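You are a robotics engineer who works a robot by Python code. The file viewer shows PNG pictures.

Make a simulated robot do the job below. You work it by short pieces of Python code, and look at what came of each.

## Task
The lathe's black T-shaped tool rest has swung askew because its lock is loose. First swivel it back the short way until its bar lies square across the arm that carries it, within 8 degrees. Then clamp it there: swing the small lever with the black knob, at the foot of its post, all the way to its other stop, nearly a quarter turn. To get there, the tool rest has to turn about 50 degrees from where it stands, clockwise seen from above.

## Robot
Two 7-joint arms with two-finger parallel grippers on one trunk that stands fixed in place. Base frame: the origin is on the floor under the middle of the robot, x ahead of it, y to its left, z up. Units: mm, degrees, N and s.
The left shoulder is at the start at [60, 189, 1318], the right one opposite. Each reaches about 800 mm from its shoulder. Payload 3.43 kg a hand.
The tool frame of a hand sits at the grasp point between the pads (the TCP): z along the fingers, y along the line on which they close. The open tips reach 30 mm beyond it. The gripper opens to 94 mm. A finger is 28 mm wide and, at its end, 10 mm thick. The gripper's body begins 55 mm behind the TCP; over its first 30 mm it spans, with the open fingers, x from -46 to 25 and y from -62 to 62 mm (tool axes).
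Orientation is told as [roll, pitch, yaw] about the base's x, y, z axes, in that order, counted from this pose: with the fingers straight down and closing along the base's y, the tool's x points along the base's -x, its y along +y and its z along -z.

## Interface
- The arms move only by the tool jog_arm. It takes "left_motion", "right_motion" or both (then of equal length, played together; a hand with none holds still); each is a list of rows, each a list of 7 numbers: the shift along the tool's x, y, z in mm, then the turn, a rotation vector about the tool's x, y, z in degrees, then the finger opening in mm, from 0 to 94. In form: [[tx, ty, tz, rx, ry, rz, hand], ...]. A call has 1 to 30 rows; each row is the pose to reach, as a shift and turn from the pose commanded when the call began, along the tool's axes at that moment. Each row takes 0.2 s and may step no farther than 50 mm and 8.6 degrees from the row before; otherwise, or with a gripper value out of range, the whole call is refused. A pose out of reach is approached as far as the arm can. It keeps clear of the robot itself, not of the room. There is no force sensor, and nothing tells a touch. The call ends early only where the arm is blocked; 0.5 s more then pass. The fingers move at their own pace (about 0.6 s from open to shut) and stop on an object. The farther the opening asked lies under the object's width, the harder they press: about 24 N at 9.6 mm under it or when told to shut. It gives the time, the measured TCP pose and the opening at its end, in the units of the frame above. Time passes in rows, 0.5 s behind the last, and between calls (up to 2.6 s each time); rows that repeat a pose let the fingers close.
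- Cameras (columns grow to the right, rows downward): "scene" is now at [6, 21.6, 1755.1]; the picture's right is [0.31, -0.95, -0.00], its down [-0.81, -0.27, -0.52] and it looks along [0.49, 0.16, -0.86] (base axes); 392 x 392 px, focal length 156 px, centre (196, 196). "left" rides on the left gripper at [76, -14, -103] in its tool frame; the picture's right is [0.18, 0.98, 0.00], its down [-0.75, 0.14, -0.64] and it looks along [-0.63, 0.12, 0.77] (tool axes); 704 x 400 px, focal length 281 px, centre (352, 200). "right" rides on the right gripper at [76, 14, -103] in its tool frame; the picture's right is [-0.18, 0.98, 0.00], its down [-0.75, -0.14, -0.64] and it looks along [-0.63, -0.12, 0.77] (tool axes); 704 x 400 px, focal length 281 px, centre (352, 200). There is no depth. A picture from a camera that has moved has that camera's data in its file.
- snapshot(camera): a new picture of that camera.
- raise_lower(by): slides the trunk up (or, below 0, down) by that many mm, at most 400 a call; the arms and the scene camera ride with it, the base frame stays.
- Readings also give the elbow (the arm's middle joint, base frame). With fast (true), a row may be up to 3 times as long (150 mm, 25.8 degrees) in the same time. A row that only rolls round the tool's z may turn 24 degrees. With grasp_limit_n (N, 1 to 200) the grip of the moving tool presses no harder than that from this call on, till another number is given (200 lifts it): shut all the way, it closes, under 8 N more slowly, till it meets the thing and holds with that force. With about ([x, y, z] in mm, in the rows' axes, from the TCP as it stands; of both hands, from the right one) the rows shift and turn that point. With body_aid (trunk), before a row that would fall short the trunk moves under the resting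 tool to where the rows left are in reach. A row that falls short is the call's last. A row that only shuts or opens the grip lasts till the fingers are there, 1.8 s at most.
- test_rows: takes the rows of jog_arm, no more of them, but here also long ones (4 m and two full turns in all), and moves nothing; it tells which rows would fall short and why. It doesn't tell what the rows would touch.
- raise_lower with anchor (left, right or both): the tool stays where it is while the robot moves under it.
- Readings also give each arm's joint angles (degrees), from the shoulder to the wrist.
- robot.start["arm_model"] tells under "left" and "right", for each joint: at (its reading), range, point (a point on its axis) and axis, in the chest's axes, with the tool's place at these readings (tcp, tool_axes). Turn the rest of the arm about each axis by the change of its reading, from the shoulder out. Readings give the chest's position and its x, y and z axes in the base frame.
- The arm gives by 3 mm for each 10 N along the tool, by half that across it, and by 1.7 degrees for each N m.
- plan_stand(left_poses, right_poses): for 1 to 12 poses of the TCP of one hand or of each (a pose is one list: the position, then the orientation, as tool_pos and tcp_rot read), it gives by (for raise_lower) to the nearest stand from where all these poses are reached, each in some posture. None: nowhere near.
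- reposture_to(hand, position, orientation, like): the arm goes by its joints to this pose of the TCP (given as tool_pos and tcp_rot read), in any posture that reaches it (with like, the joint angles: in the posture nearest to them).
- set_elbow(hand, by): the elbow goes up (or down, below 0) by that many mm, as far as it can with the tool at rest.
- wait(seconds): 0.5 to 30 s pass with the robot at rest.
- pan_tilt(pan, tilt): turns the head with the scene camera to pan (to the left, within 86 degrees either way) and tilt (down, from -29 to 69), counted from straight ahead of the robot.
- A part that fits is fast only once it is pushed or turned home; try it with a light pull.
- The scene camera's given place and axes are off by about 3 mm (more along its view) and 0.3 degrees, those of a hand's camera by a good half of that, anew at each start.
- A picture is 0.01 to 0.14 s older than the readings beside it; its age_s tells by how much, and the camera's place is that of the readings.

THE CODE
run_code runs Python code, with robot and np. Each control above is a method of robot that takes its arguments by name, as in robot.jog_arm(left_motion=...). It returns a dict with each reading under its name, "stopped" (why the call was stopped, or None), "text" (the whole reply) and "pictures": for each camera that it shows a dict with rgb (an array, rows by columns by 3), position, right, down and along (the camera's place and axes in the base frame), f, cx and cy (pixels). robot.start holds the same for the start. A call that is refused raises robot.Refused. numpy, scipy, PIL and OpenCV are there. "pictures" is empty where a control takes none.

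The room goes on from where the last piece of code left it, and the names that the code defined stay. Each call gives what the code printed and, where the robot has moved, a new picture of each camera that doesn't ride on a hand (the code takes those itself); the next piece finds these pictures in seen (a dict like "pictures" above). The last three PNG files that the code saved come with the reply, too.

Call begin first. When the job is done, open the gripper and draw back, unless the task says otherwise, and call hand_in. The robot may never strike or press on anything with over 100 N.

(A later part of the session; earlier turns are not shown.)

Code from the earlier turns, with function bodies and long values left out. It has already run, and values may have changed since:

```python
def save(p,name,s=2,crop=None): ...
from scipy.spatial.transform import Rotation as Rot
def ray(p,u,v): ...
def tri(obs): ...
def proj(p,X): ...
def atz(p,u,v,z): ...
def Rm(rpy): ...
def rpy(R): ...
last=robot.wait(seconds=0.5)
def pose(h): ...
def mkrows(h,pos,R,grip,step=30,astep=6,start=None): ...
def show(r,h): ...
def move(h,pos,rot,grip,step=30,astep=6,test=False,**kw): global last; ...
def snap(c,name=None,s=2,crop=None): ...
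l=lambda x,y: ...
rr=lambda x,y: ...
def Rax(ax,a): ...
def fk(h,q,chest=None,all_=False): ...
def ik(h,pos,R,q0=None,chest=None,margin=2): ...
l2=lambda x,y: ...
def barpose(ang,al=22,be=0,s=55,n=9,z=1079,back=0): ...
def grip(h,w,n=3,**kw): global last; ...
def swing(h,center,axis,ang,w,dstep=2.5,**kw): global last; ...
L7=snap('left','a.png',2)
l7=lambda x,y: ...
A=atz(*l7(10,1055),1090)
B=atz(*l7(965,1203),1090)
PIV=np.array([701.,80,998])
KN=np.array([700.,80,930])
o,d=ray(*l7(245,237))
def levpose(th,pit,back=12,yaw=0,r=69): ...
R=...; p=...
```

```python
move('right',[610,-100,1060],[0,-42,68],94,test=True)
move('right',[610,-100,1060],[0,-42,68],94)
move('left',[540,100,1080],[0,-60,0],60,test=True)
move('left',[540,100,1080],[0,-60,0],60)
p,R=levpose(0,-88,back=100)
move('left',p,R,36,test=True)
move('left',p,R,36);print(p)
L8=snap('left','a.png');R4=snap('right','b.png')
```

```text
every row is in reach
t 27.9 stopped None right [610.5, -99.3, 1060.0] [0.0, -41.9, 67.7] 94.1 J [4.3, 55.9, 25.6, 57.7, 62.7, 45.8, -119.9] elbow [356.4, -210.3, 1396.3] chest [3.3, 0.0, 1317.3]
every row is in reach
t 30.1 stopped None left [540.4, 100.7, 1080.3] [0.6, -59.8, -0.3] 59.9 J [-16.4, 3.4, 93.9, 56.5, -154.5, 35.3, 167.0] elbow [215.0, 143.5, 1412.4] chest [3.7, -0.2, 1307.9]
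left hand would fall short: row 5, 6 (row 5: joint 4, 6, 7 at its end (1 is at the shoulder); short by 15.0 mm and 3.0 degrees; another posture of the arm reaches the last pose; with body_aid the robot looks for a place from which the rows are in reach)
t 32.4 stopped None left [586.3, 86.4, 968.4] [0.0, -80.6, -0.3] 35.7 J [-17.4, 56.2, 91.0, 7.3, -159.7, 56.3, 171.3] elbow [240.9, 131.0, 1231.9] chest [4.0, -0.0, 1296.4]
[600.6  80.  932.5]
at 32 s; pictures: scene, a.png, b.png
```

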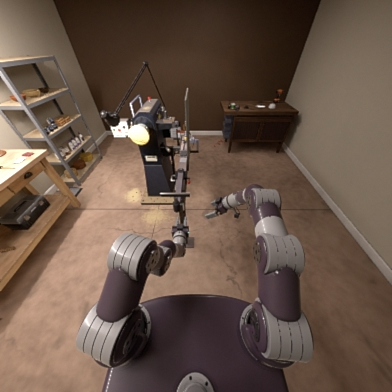

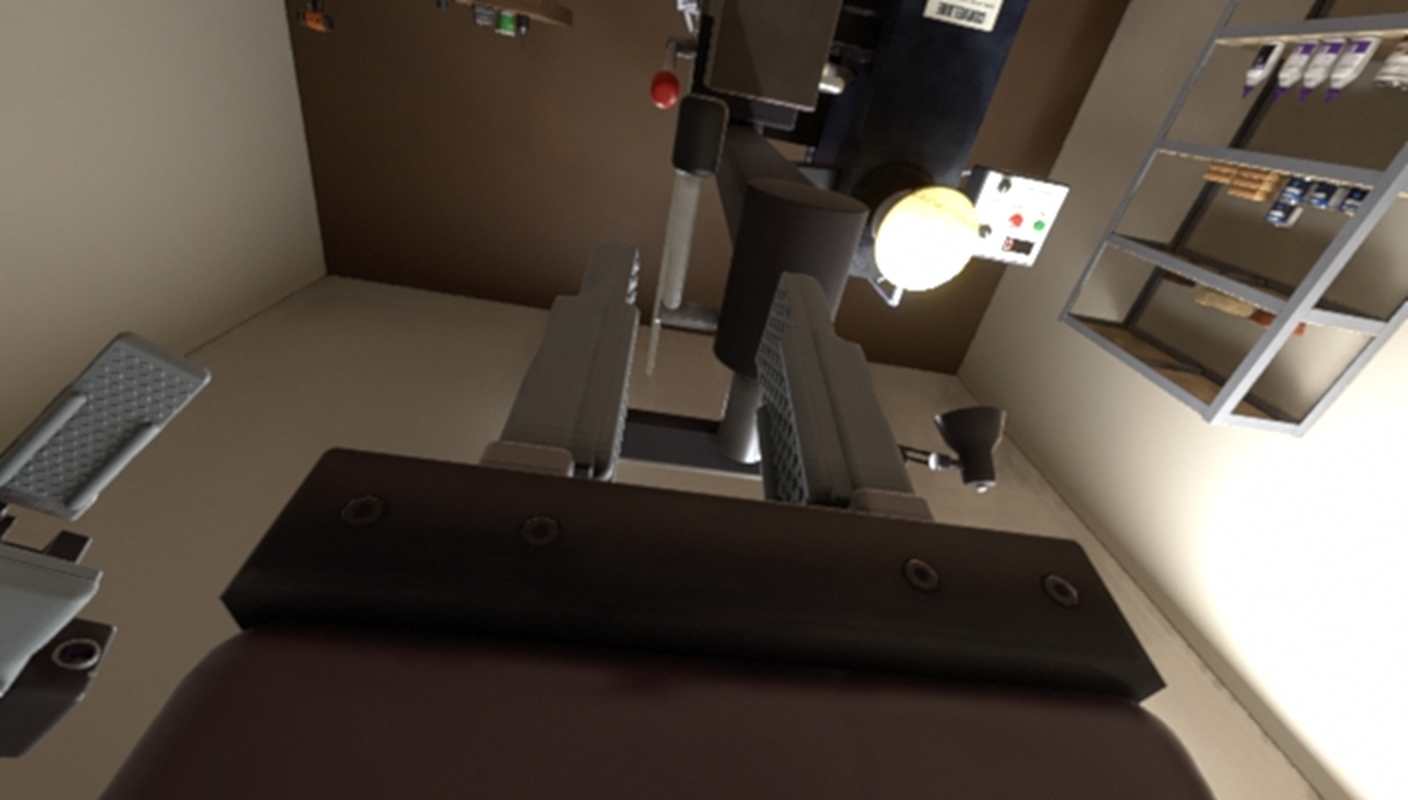

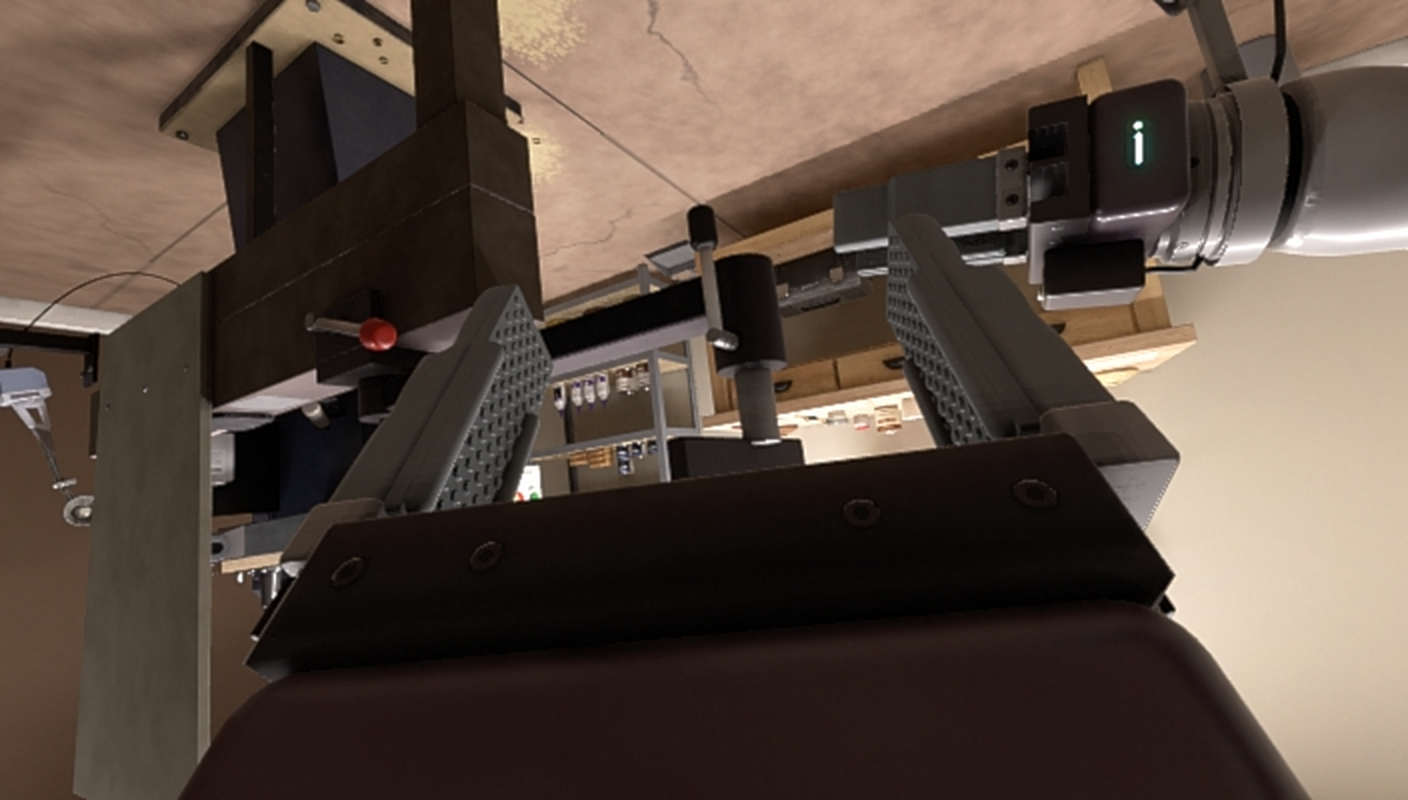

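```python
move('left',[440,190,1020],[0,-60,0],36,test=True)
print(ik('left',np.array([450,190,1020]),Rm([0,-70,0]),np.array([0,60,30,90,0,-70,0])))
```

```text
left hand would fall short: row 1, 2, 3, 4, 5, 6, 7 (row 1: joint 3, 6, 7 at its end (1 is at the shoulder); short by 14.0 mm and 1.0 degrees; another posture of the arm reaches the last pose; with body_aid the robot looks for a place from which the rows are in reach)
(array([  0.4,  50.3,  44.8, 109.9,  -0.4, -94.9,  -0.2]), 0.0, 0.0)
at 32 s; pictures: scene
```

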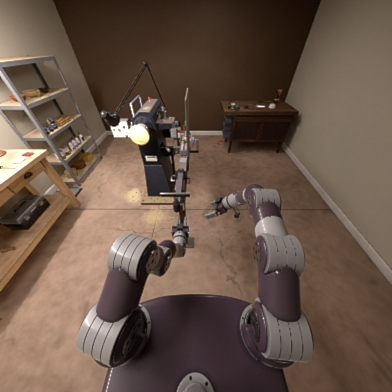

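```python
move('left',[540,100,1080],[0,-55,0],36,test=True)
move('left',[530,100,1060],[0,-40,0],36,test=True)
move('left',[480,130,1060],[0,-25,0],36,test=True)
```

```text
every row is in reach
every row is in reach
every row is in reach
at 32 s; pictures: scene
```

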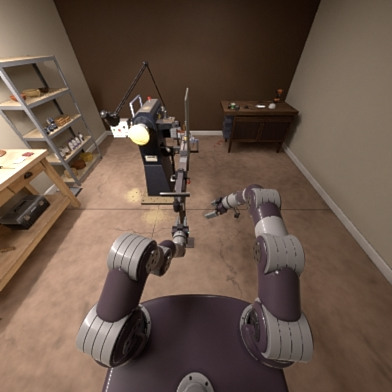

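```python
move('left',[480,130,1060],[0,-25,0],36)
move('left',[440,190,1060],[0,-20,0],36,test=True)
```

```text
t 34.8 stopped None left [479.2, 127.7, 1060.5] [-0.4, -24.8, 0.1] 35.7 J [-10.3, 15.8, 62.8, 80.2, -130.8, 5.3, 140.4] elbow [260.7, 152.6, 1489.8] chest [2.0, 0.3, 1337.4]
every row is in reach
at 35 s; pictures: scene
```

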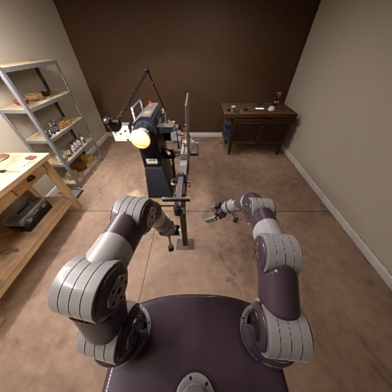

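```python
tp=np.array([480,180,1020]);tr=[0,-50,0]
q1,e1,e2=ik('left',tp,Rm(tr),np.array([0,40,40,100,0,-60,0]));print(q1,e1,e2)
q0=np.array(last['left_joint angles'])
path=np.array([fk('left',q0+(q1-q0)*t)[0] for t in np.linspace(0,1,8)]);print(path)
if path[:,0].max()<560 and path[:,1].min()>60:
    last=robot.reposture_to(hand='left',position=tp.tolist(),orientation=tr,like=q1.tolist());show(last,'left');show(last,'right')
p,R=levpose(0,-85,back=100)
move('left',p,R,36,test=True)
```

```text
[ -1.9  44.2  43.3 101.6   1.7 -59.1   0.4] 0.0 0.0
[[ 478.   127.7 1063. ]
 [ 436.5  115.6 1035.4]
 [ 411.4   93.4 1021.6]
 [ 407.4   72.8 1017.6]
 [ 422.5   65.7 1018.1]
 [ 447.8   80.6 1019. ]
 [ 471.1  120.  1019. ]
 [ 480.   180.  1020. ]]
t 37.5 stopped None left [479.4, 180.5, 1018.6] [-0.4, -50.0, 0.3] 35.7 J [-1.6, 12.1, 96.4, 59.9, 1.5, -38.7, 0.0] elbow [233.4, 181.7, 1409.0] chest [3.4, -0.4, 1337.9]
t 37.5 stopped None right [611.5, -100.1, 1060.7] [0.0, -41.9, 67.7] 94.1 J [4.3, 57.1, 31.7, 49.7, 62.2, 46.0, -119.2] elbow [353.3, -209.1, 1390.6] chest [3.4, -0.4, 1337.9]
every row is in reach
at 37 s; pictures: scene
```

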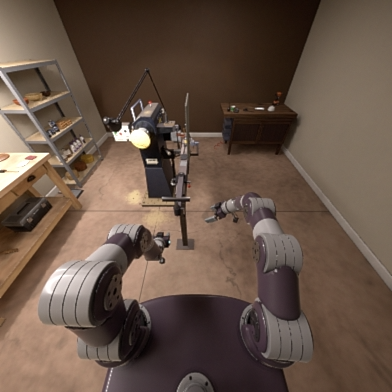

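```python
last=robot.raise_lower(by=-60,anchor='both');show(last,'left');show(last,'right')
p,R=levpose(0,-88,back=90)
move('left',p,R,36,test=True)
move('left',p,R,36);print(p)
L8=snap('left','a.png');R4=snap('right','b.png')
```

```text
t 41.7 stopped None left [481.0, 180.6, 1020.3] [-0.2, -50.1, 0.3] 35.7 J [-1.8, 0.6, 96.3, 67.5, 2.2, -34.7, -0.5] elbow [212.4, 183.8, 1405.6] chest [2.7, 0.0, 1299.2]
t 41.7 stopped None right [611.3, -99.7, 1060.1] [0.0, -41.9, 67.7] 94.1 J [4.3, 50.1, 34.5, 50.6, 59.4, 47.7, -115.2] elbow [341.9, -208.9, 1380.0] chest [2.7, 0.0, 1299.2]
every row is in reach
t 43.7 stopped None left [608.9, 79.3, 932.1] [-1.7, -88.1, 1.5] 35.7 J [-17.8, 75.6, 61.0, 24.1, 19.0, -69.9, -6.1] elbow [287.3, 117.0, 1184.9] chest [2.7, -0.5, 1285.4]
[610.6  80.  932.1]
at 44 s; pictures: scene, a.png, b.png
```

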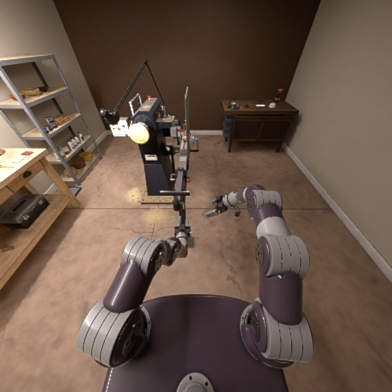

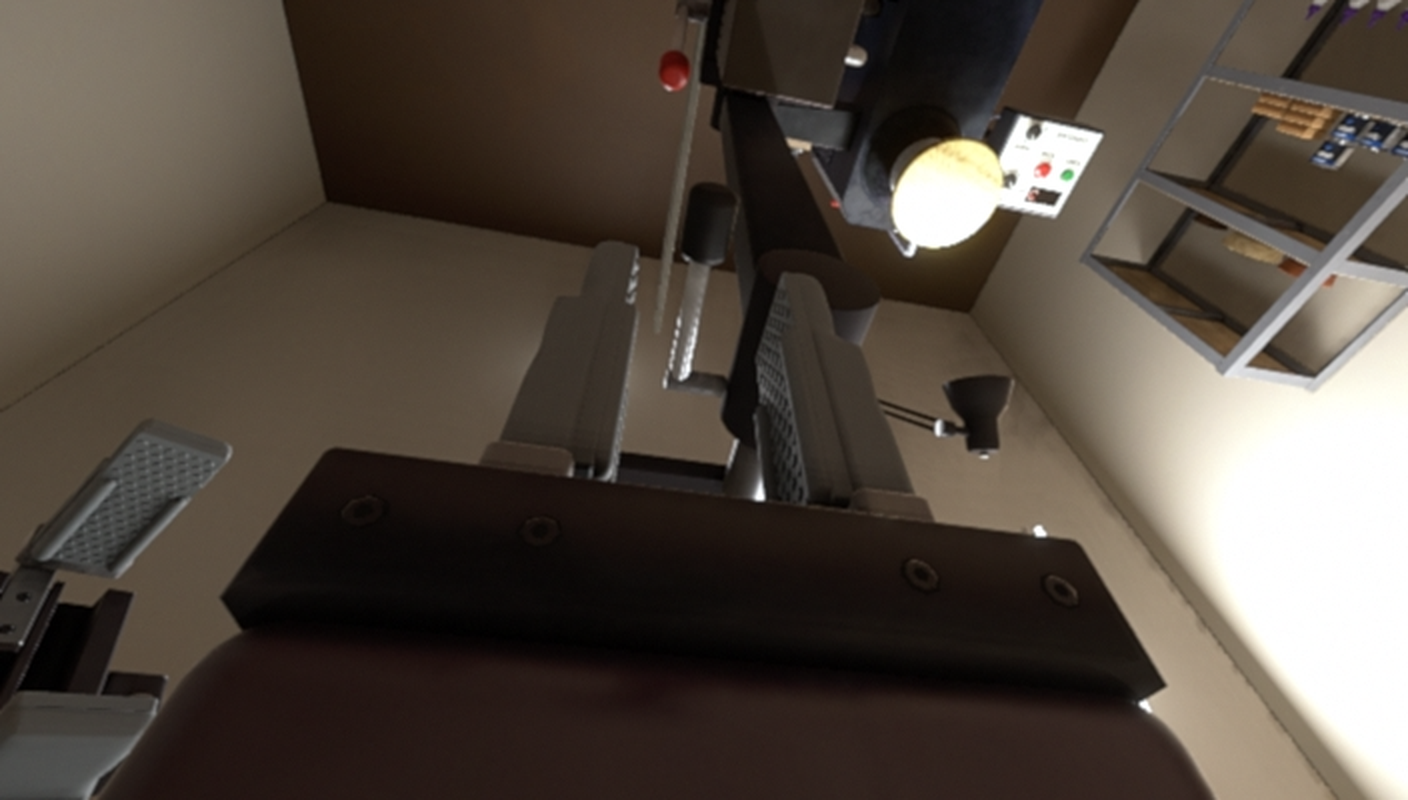

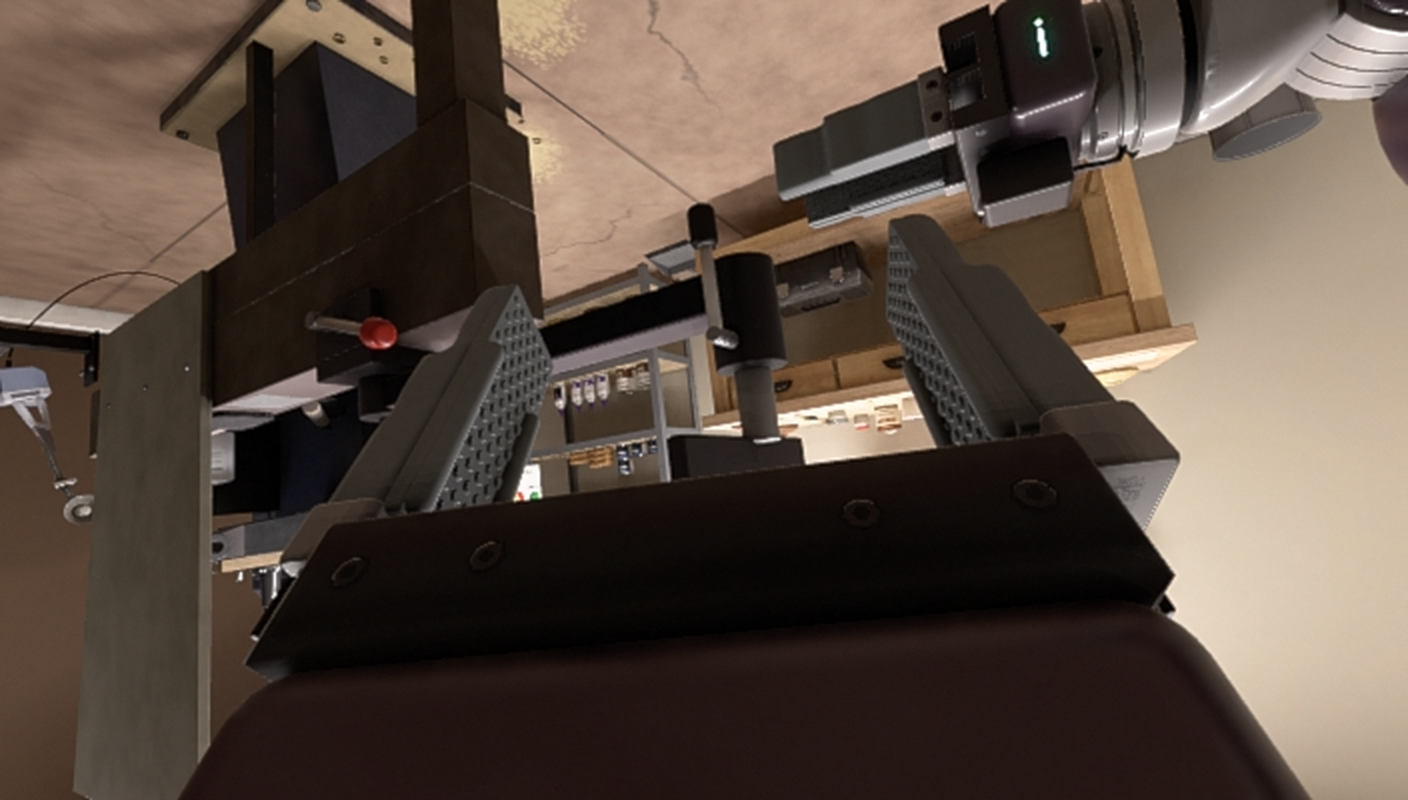

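```python
print('knob',tri([(L8,707/2,224/2),(R4,702/2,226/2)]))
print('root',tri([(L8,678/2,380/2),(R4,716/2,335/2)]))
p=np.array([689,80,928.5]);R=Rm([0,-88,0])
move('left',p,R,36,step=12,test=True)
move('left',p,R,36,step=12)
L9=snap('left','a.png');R5=snap('right','b.png',5,(280,50,520,250))
```

```text
knob (array([698.9,  80.1, 931.3]), [0.9, 0.9])
root (array([ 699.2,   80.8, 1000.5]), [0.8, 0.8])
every row is in reach
t 45.5 stopped None left [679.0, 79.1, 929.1] [10.7, -88.4, -9.6] 35.1 J [-14.9, 94.3, 37.1, 15.4, 19.1, -56.7, -10.6] elbow [304.6, 122.3, 1143.0] chest [-2.3, -1.4, 1285.7]
at 45 s; pictures: scene, a.png, b.png
```

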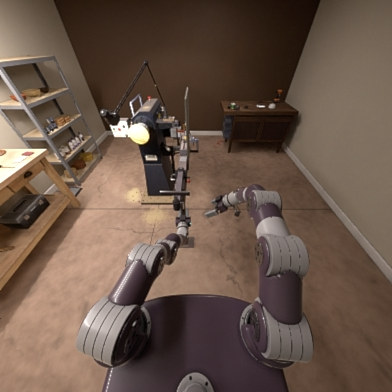

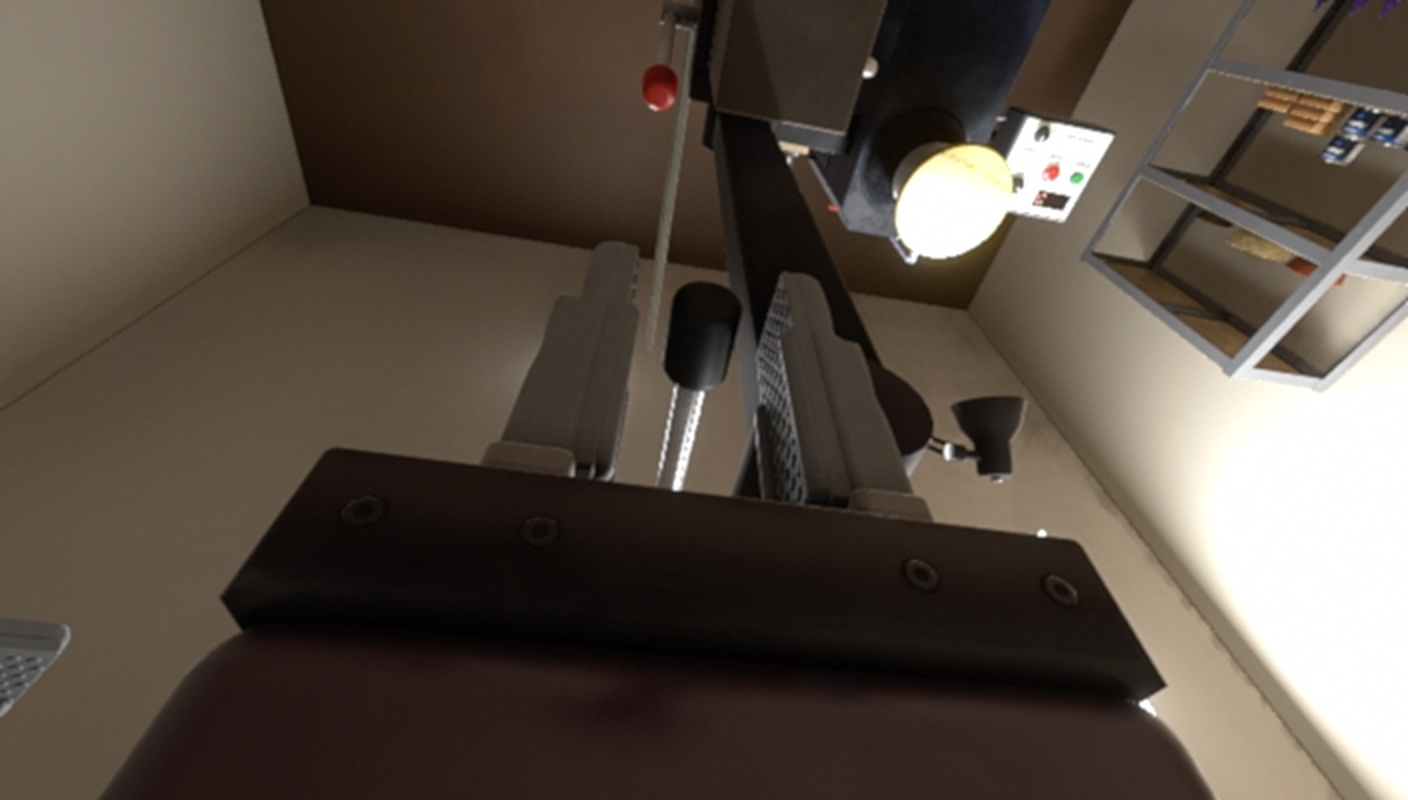

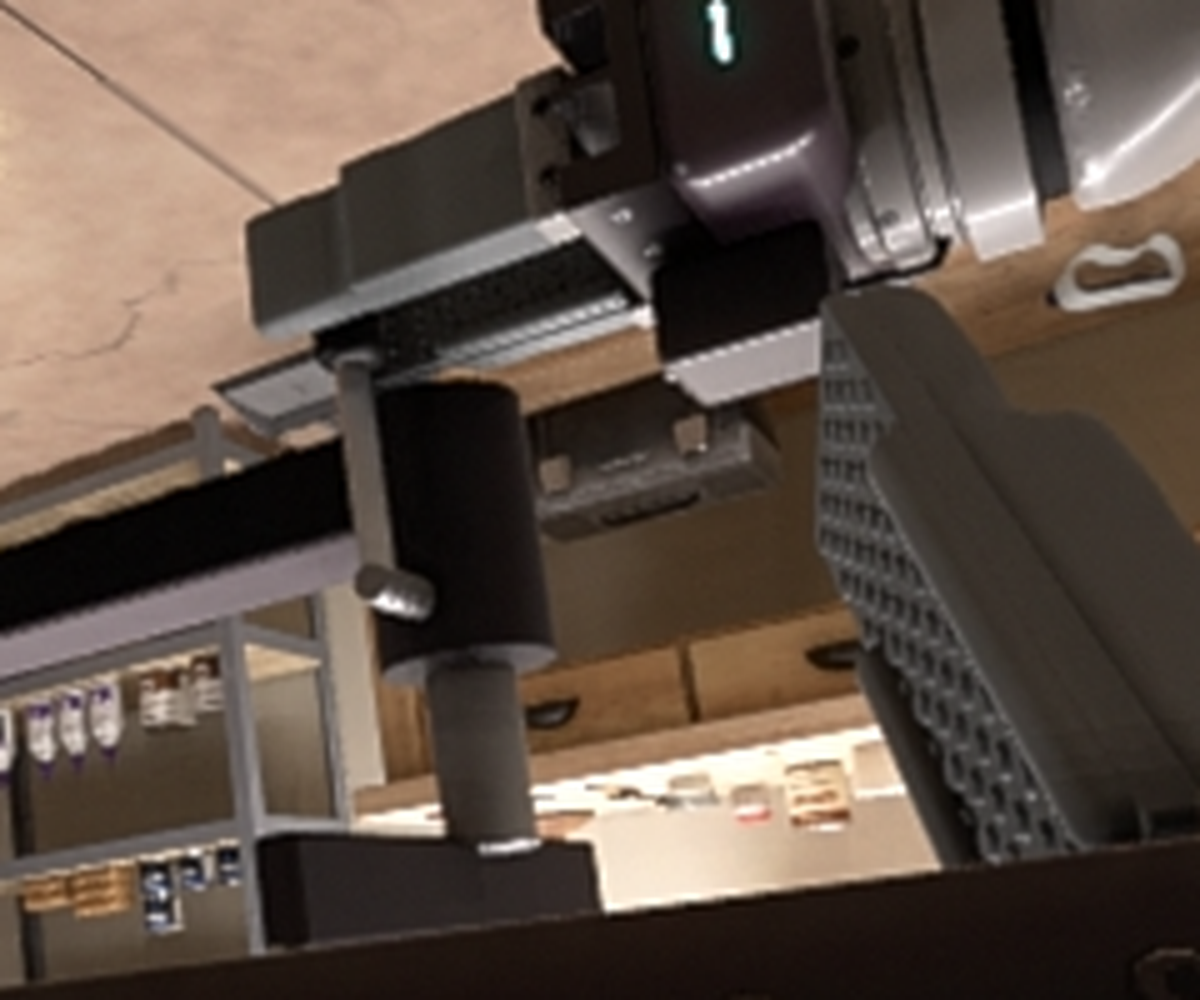

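```python
print(last['text'])
last=robot.jog_arm(left_motion=[[0,0,-8,0,0,0,36],[0,0,-15,0,0,0,36],[0,0,-15,0,0,0,36]]);show(last,'left');show(last,'right')
L10=snap('left','a.png',4,(230,80,500,270));R6=snap('right','b.png',7,(300,70,460,210))
```

```text
time_s: 45.5
left_tool_pos: [679.0, 79.1, 929.1]
left_tcp_rot: [10.7, -88.4, -9.6]
left_grip_width: 35.1
left_joint angles: [-14.9, 94.3, 37.1, 15.4, 19.1, -56.7, -10.6]
left_elbow: [304.6, 122.3, 1143.0]
right_tool_pos: [608.3, -101.5, 1063.4]
right_tcp_rot: [-0.1, -42.1, 67.8]
right_grip_width: 94.1
right_joint angles: [4.3, 49.9, 29.9, 55.4, 59.4, 47.7, -115.0]
right_elbow: [341.8, -209.0, 1382.5]
left joints allow a turn about the tool's z of: [160.0, -180.0]
trunk travel left (down, up): [-857.0, 133.0]
chest position: [-2.3, -1.4, 1285.7]
chest axes: [[1.0, 0.0001, 0.0015], [-0.0001, 1.0, 0.0009], [-0.0015, -0.0009, 1.0]]
head pan, tilt: [0.0, 44.9]
t 46.5 stopped None left [675.0, 79.9, 929.0] [-1.7, -88.0, 1.6] 35.6 J [-14.9, 90.4, 41.7, 16.9, 17.5, -58.3, -8.8] elbow [305.4, 121.7, 1149.3] chest [4.6, -0.1, 1283.5]
t 46.5 stopped None right [611.3, -100.1, 1060.1] [0.1, -42.0, 67.6] 94.1 J [4.4, 49.3, 30.3, 55.8, 59.7, 47.5, -115.5] elbow [341.7, -211.2, 1382.5] chest [4.6, -0.1, 1283.5]
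at 46 s; pictures: scene, a.png, b.png
```

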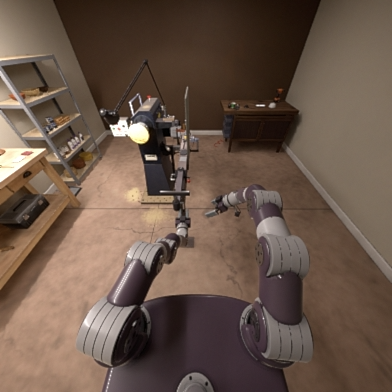

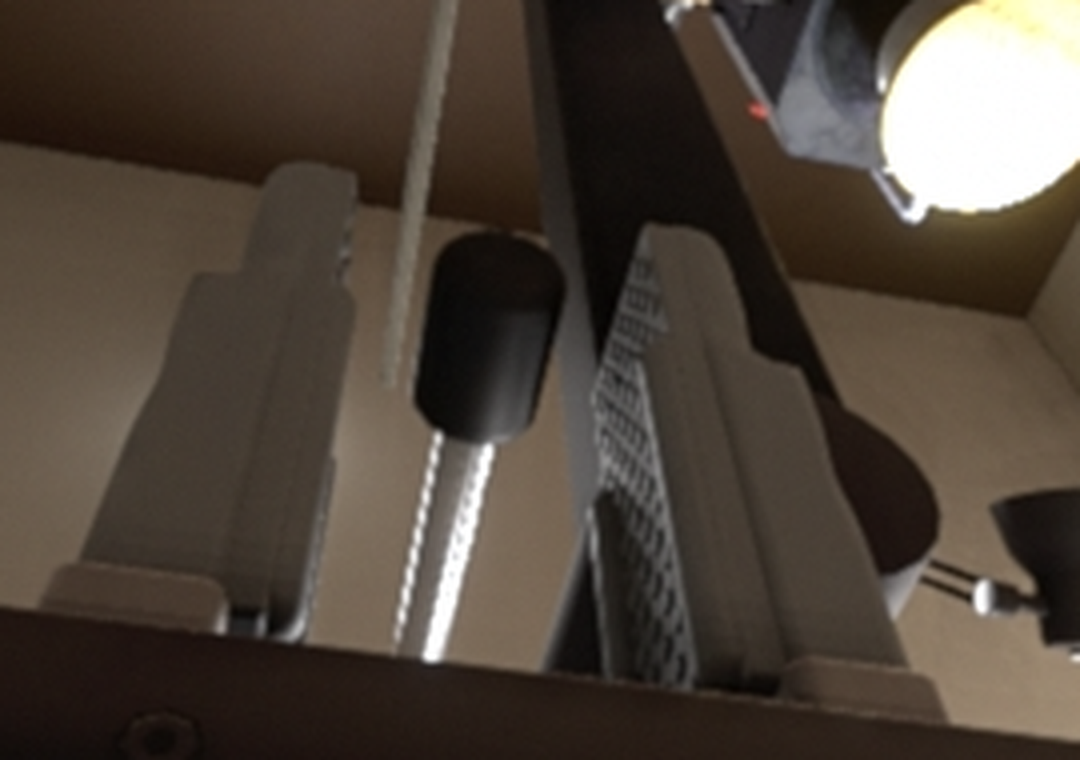

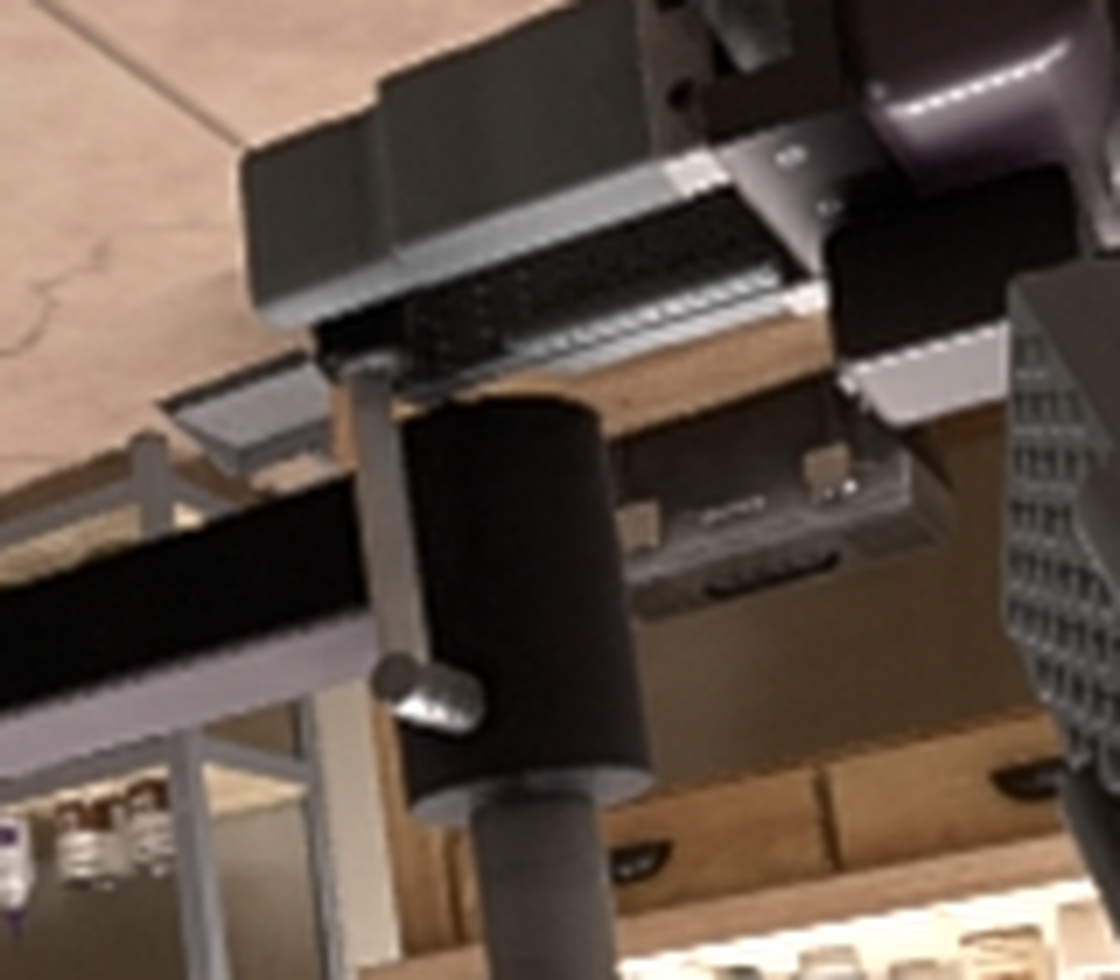

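```python
X,e=tri([(L10,230+488/4,80+338/4),(L8,707/2,224/2),(R4,702/2,226/2)]);p,R=pose('left');print(X,e,R.T@(X-p))
last=robot.jog_arm(left_motion=[[3,0,0,0,0,0,24]]*3);show(last,'left')
last=robot.jog_arm(left_motion=[[0,0,3,0,0,0,24],[0,0,6,0,0,0,24]]);show(last,'left')
if last['left_tool_pos'][0]>679.5:
    last=robot.jog_arm(left_motion=[[0,0,3,0,0,0,24],[0,0,6,0,0,0,24]]);show(last,'left')
L11=snap('left','a.png',4,(230,80,500,270));R6=snap('right','b.png',7,(300,70,460,210))
```

```text
[698.8  80.3 931.4] [0.5, 0.6, 1.1] [-3.3  0.5 23.7]
t 47.7 stopped None left [674.6, 79.7, 926.9] [-1.0, -87.9, 1.0] 24.0 J [-14.9, 91.1, 41.1, 16.7, 17.5, -58.1, -8.9] elbow [305.4, 127.9, 1149.1] chest [4.8, -0.1, 1283.5]
t 48.5 stopped None left [679.9, 79.3, 925.8] [-0.5, -87.9, 0.4] 24.0 J [-14.8, 92.6, 39.1, 16.1, 17.6, -57.1, -9.2] elbow [304.4, 123.9, 1145.5] chest [4.9, -0.1, 1283.5]
t 49.2 stopped None left [686.8, 79.2, 926.0] [-0.6, -87.9, 0.7] 24.0 J [-14.6, 94.2, 37.0, 15.5, 17.6, -56.0, -9.5] elbow [306.8, 124.0, 1144.8] chest [4.9, -0.1, 1283.5]
at 49 s; pictures: scene, a.png, b.png
```

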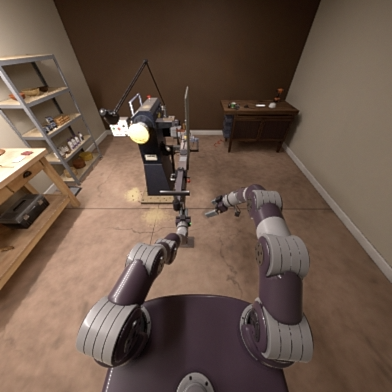

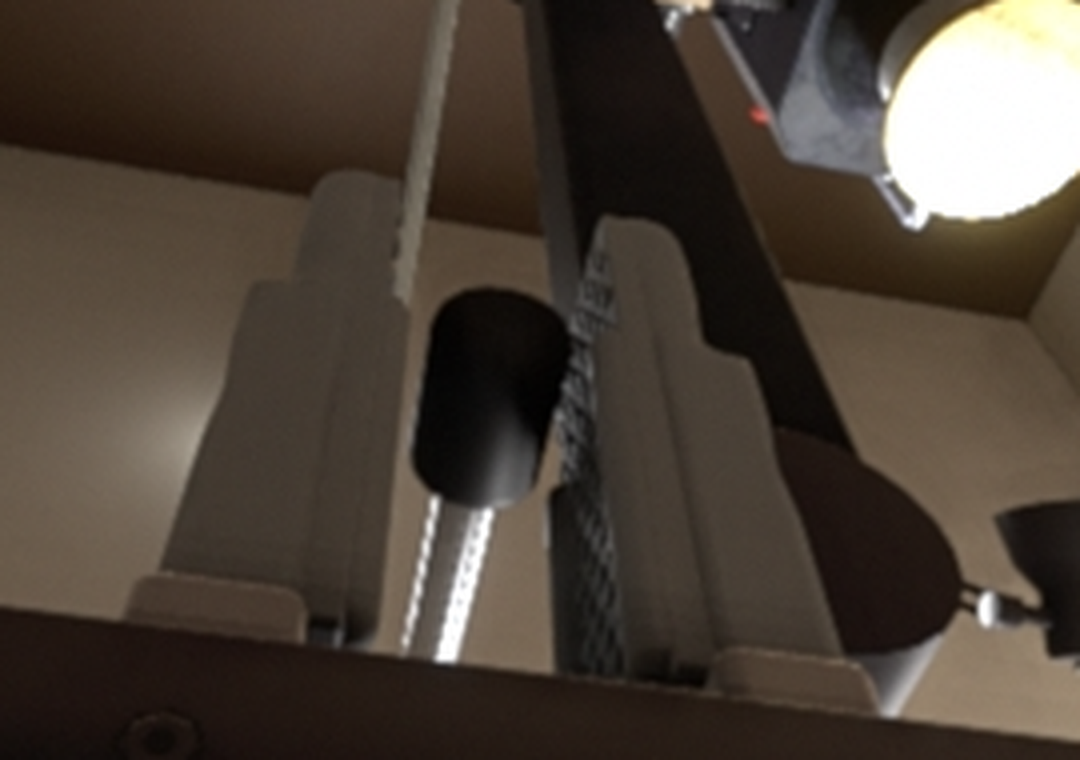

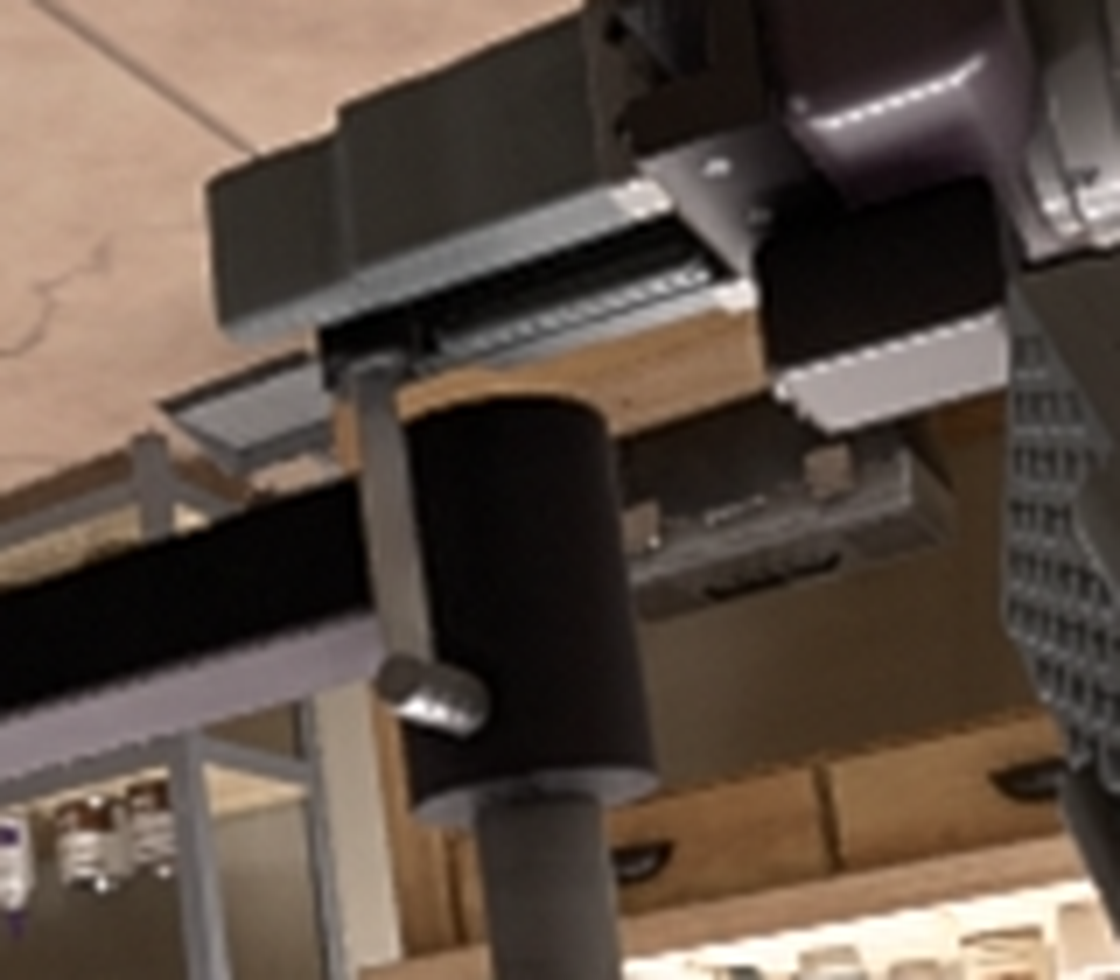

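```python
PIV=np.array([700.,80,999])
grip('left',0,5,grasp_limit_n=10)
def levangle(p,u,v):
    o,d=ray(p,u,v);X=o+d*(80-o[1])/d[1];return X
Ra=snap('right','a.png',7,(300,70,460,210))
swing('left',PIV,[0,1,0],8,0,dstep=1.5)
Rb=snap('right','b.png',7,(300,70,460,210));Lb=snap('left','c.png',4,(230,80,500,270))
```

```text
t 50.8 stopped None left [685.7, 79.9, 926.4] [-1.0, -87.8, 1.3] 17.9 J [-14.6, 94.1, 37.0, 15.6, 17.9, -56.0, -9.7] elbow [306.8, 124.0, 1144.8] chest [3.2, -0.5, 1283.5]
t 52.3 stopped None left [677.5, 81.3, 929.8] [0.1, -80.0, 0.0] 17.9 J [-14.7, 81.6, 45.9, 22.7, 18.8, -51.6, -9.3] elbow [310.8, 123.5, 1182.7] chest [4.3, -0.9, 1285.3]
aim [675.7  79.9 929.1] [  0.  -79.8   0.3]
at 52 s; pictures: scene, a.png, b.png, c.png
```

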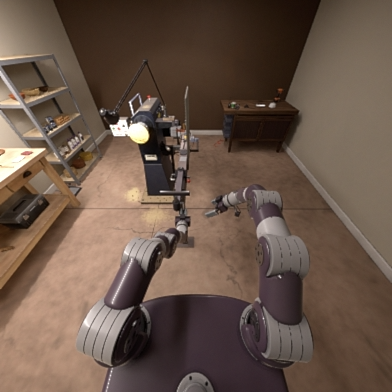

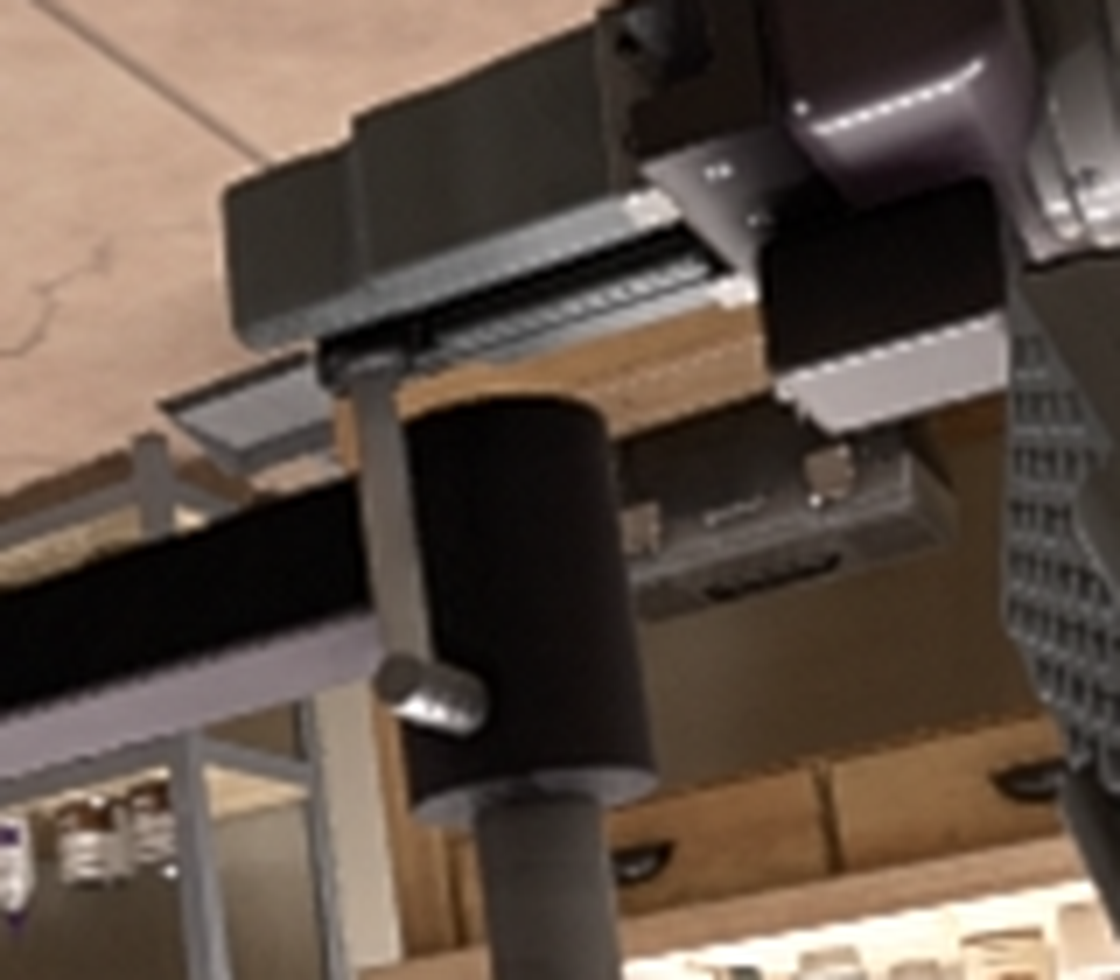

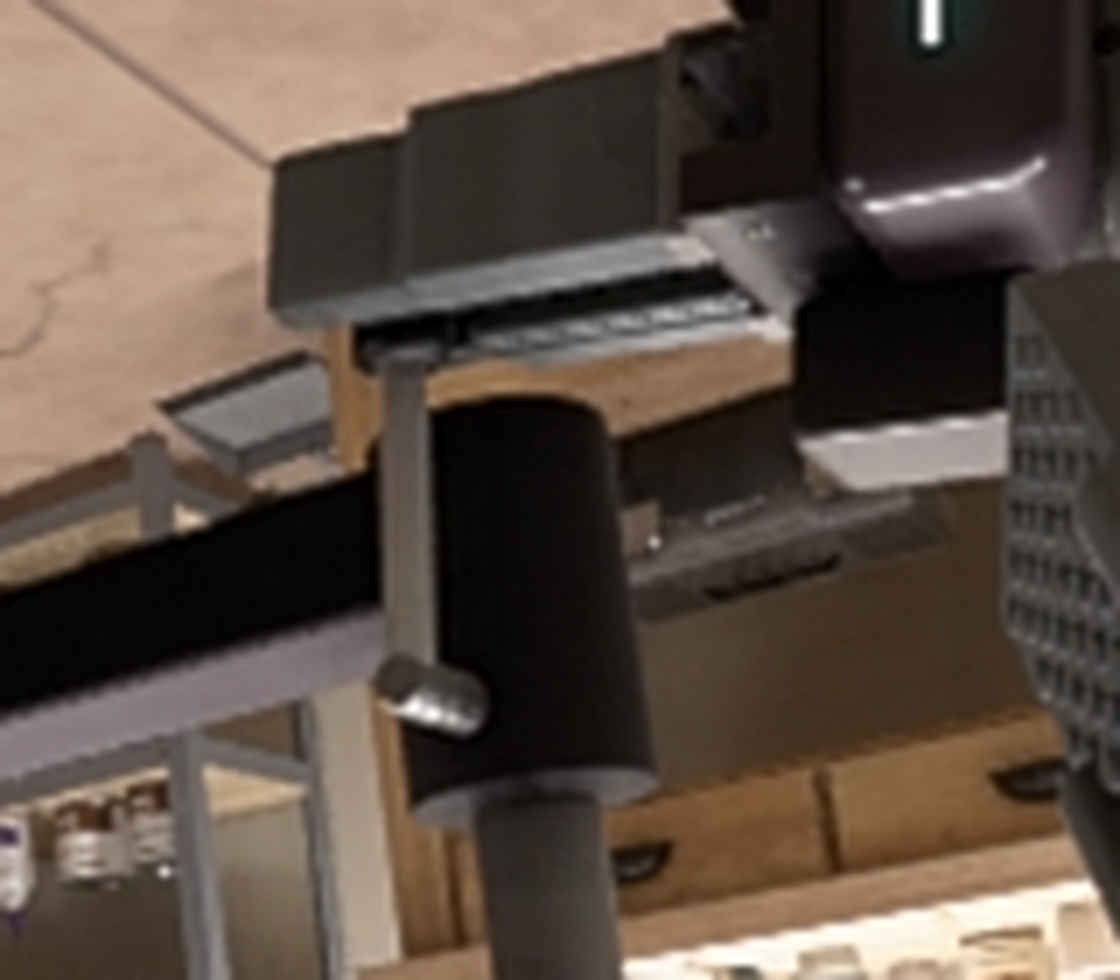

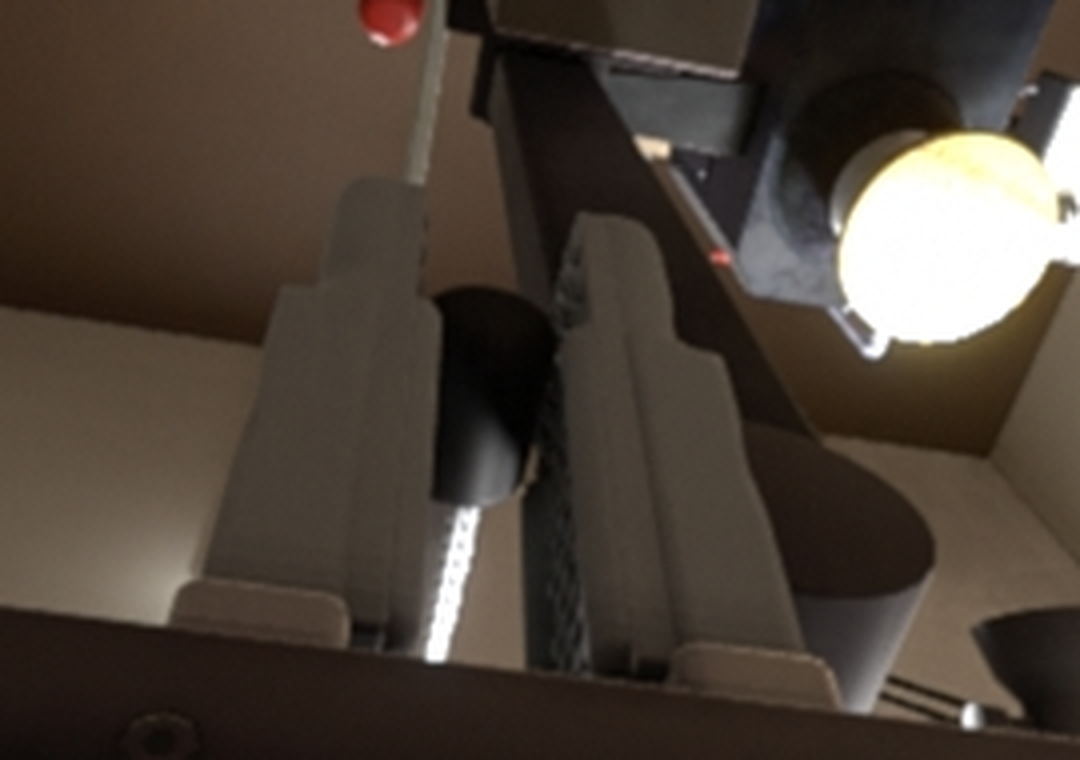

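```python
def swingrows(h,center,axis,ang,w,dstep=2.5,frac=1,knob=None):
    p0,Ra=pose(h);n=int(np.ceil(abs(ang)/dstep));rows=[]
    k0=p0 if knob is None else np.array(knob)
    for k in range(1,n+1):
        Q=Rax(axis,ang*k/n);Qh=Rax(axis,ang*k/n*frac);p=np.array(center)+Q@(k0-center)+Qh@(p0-k0)
        rows.append([*map(float,Ra.T@(p-p0)),*map(float,Rot.from_matrix(Ra.T@Qh@Ra).as_rotvec(degrees=True)),w])
    return rows,p,rpy(Qh@Ra)
print(robot.test_rows(left_motion=swingrows('left',PIV,[0,1,0],70,0,dstep=3)[0])['text'])
grip('left',0,2,grasp_limit_n=22)
swing('left',PIV,[0,1,0],37,0,dstep=2)
Rb=snap('right','b.png',6,(300,70,500,230));Lb=snap('left','c.png',4,(230,80,500,270))
```

```text
left hand would fall short: row 21, 22, 23, 24 (row 21: joint 5 at its end (1 is at the shoulder); short by 4.0 mm and 3.0 degrees; another posture of the arm reaches the last pose; with body_aid the robot looks for a place from which the rows are in reach)
t 52.8 stopped None left [677.4, 81.3, 929.9] [0.1, -80.0, 0.0] 17.6 J [-14.7, 81.7, 45.9, 22.7, 18.8, -51.5, -9.4] elbow [310.8, 123.5, 1182.7] chest [3.9, -0.9, 1285.3]
t 57.0 stopped None left [639.8, 80.6, 956.4] [0.2, -42.8, 0.0] 17.6 J [-14.0, 54.3, 42.8, 52.4, 40.1, -15.1, -28.8] elbow [335.1, 121.1, 1322.8] chest [4.7, -0.4, 1285.2]
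aim [640.4  81.3 957.4] [  0.1 -43.    0. ]
at 57 s; pictures: scene, b.png, c.png
```

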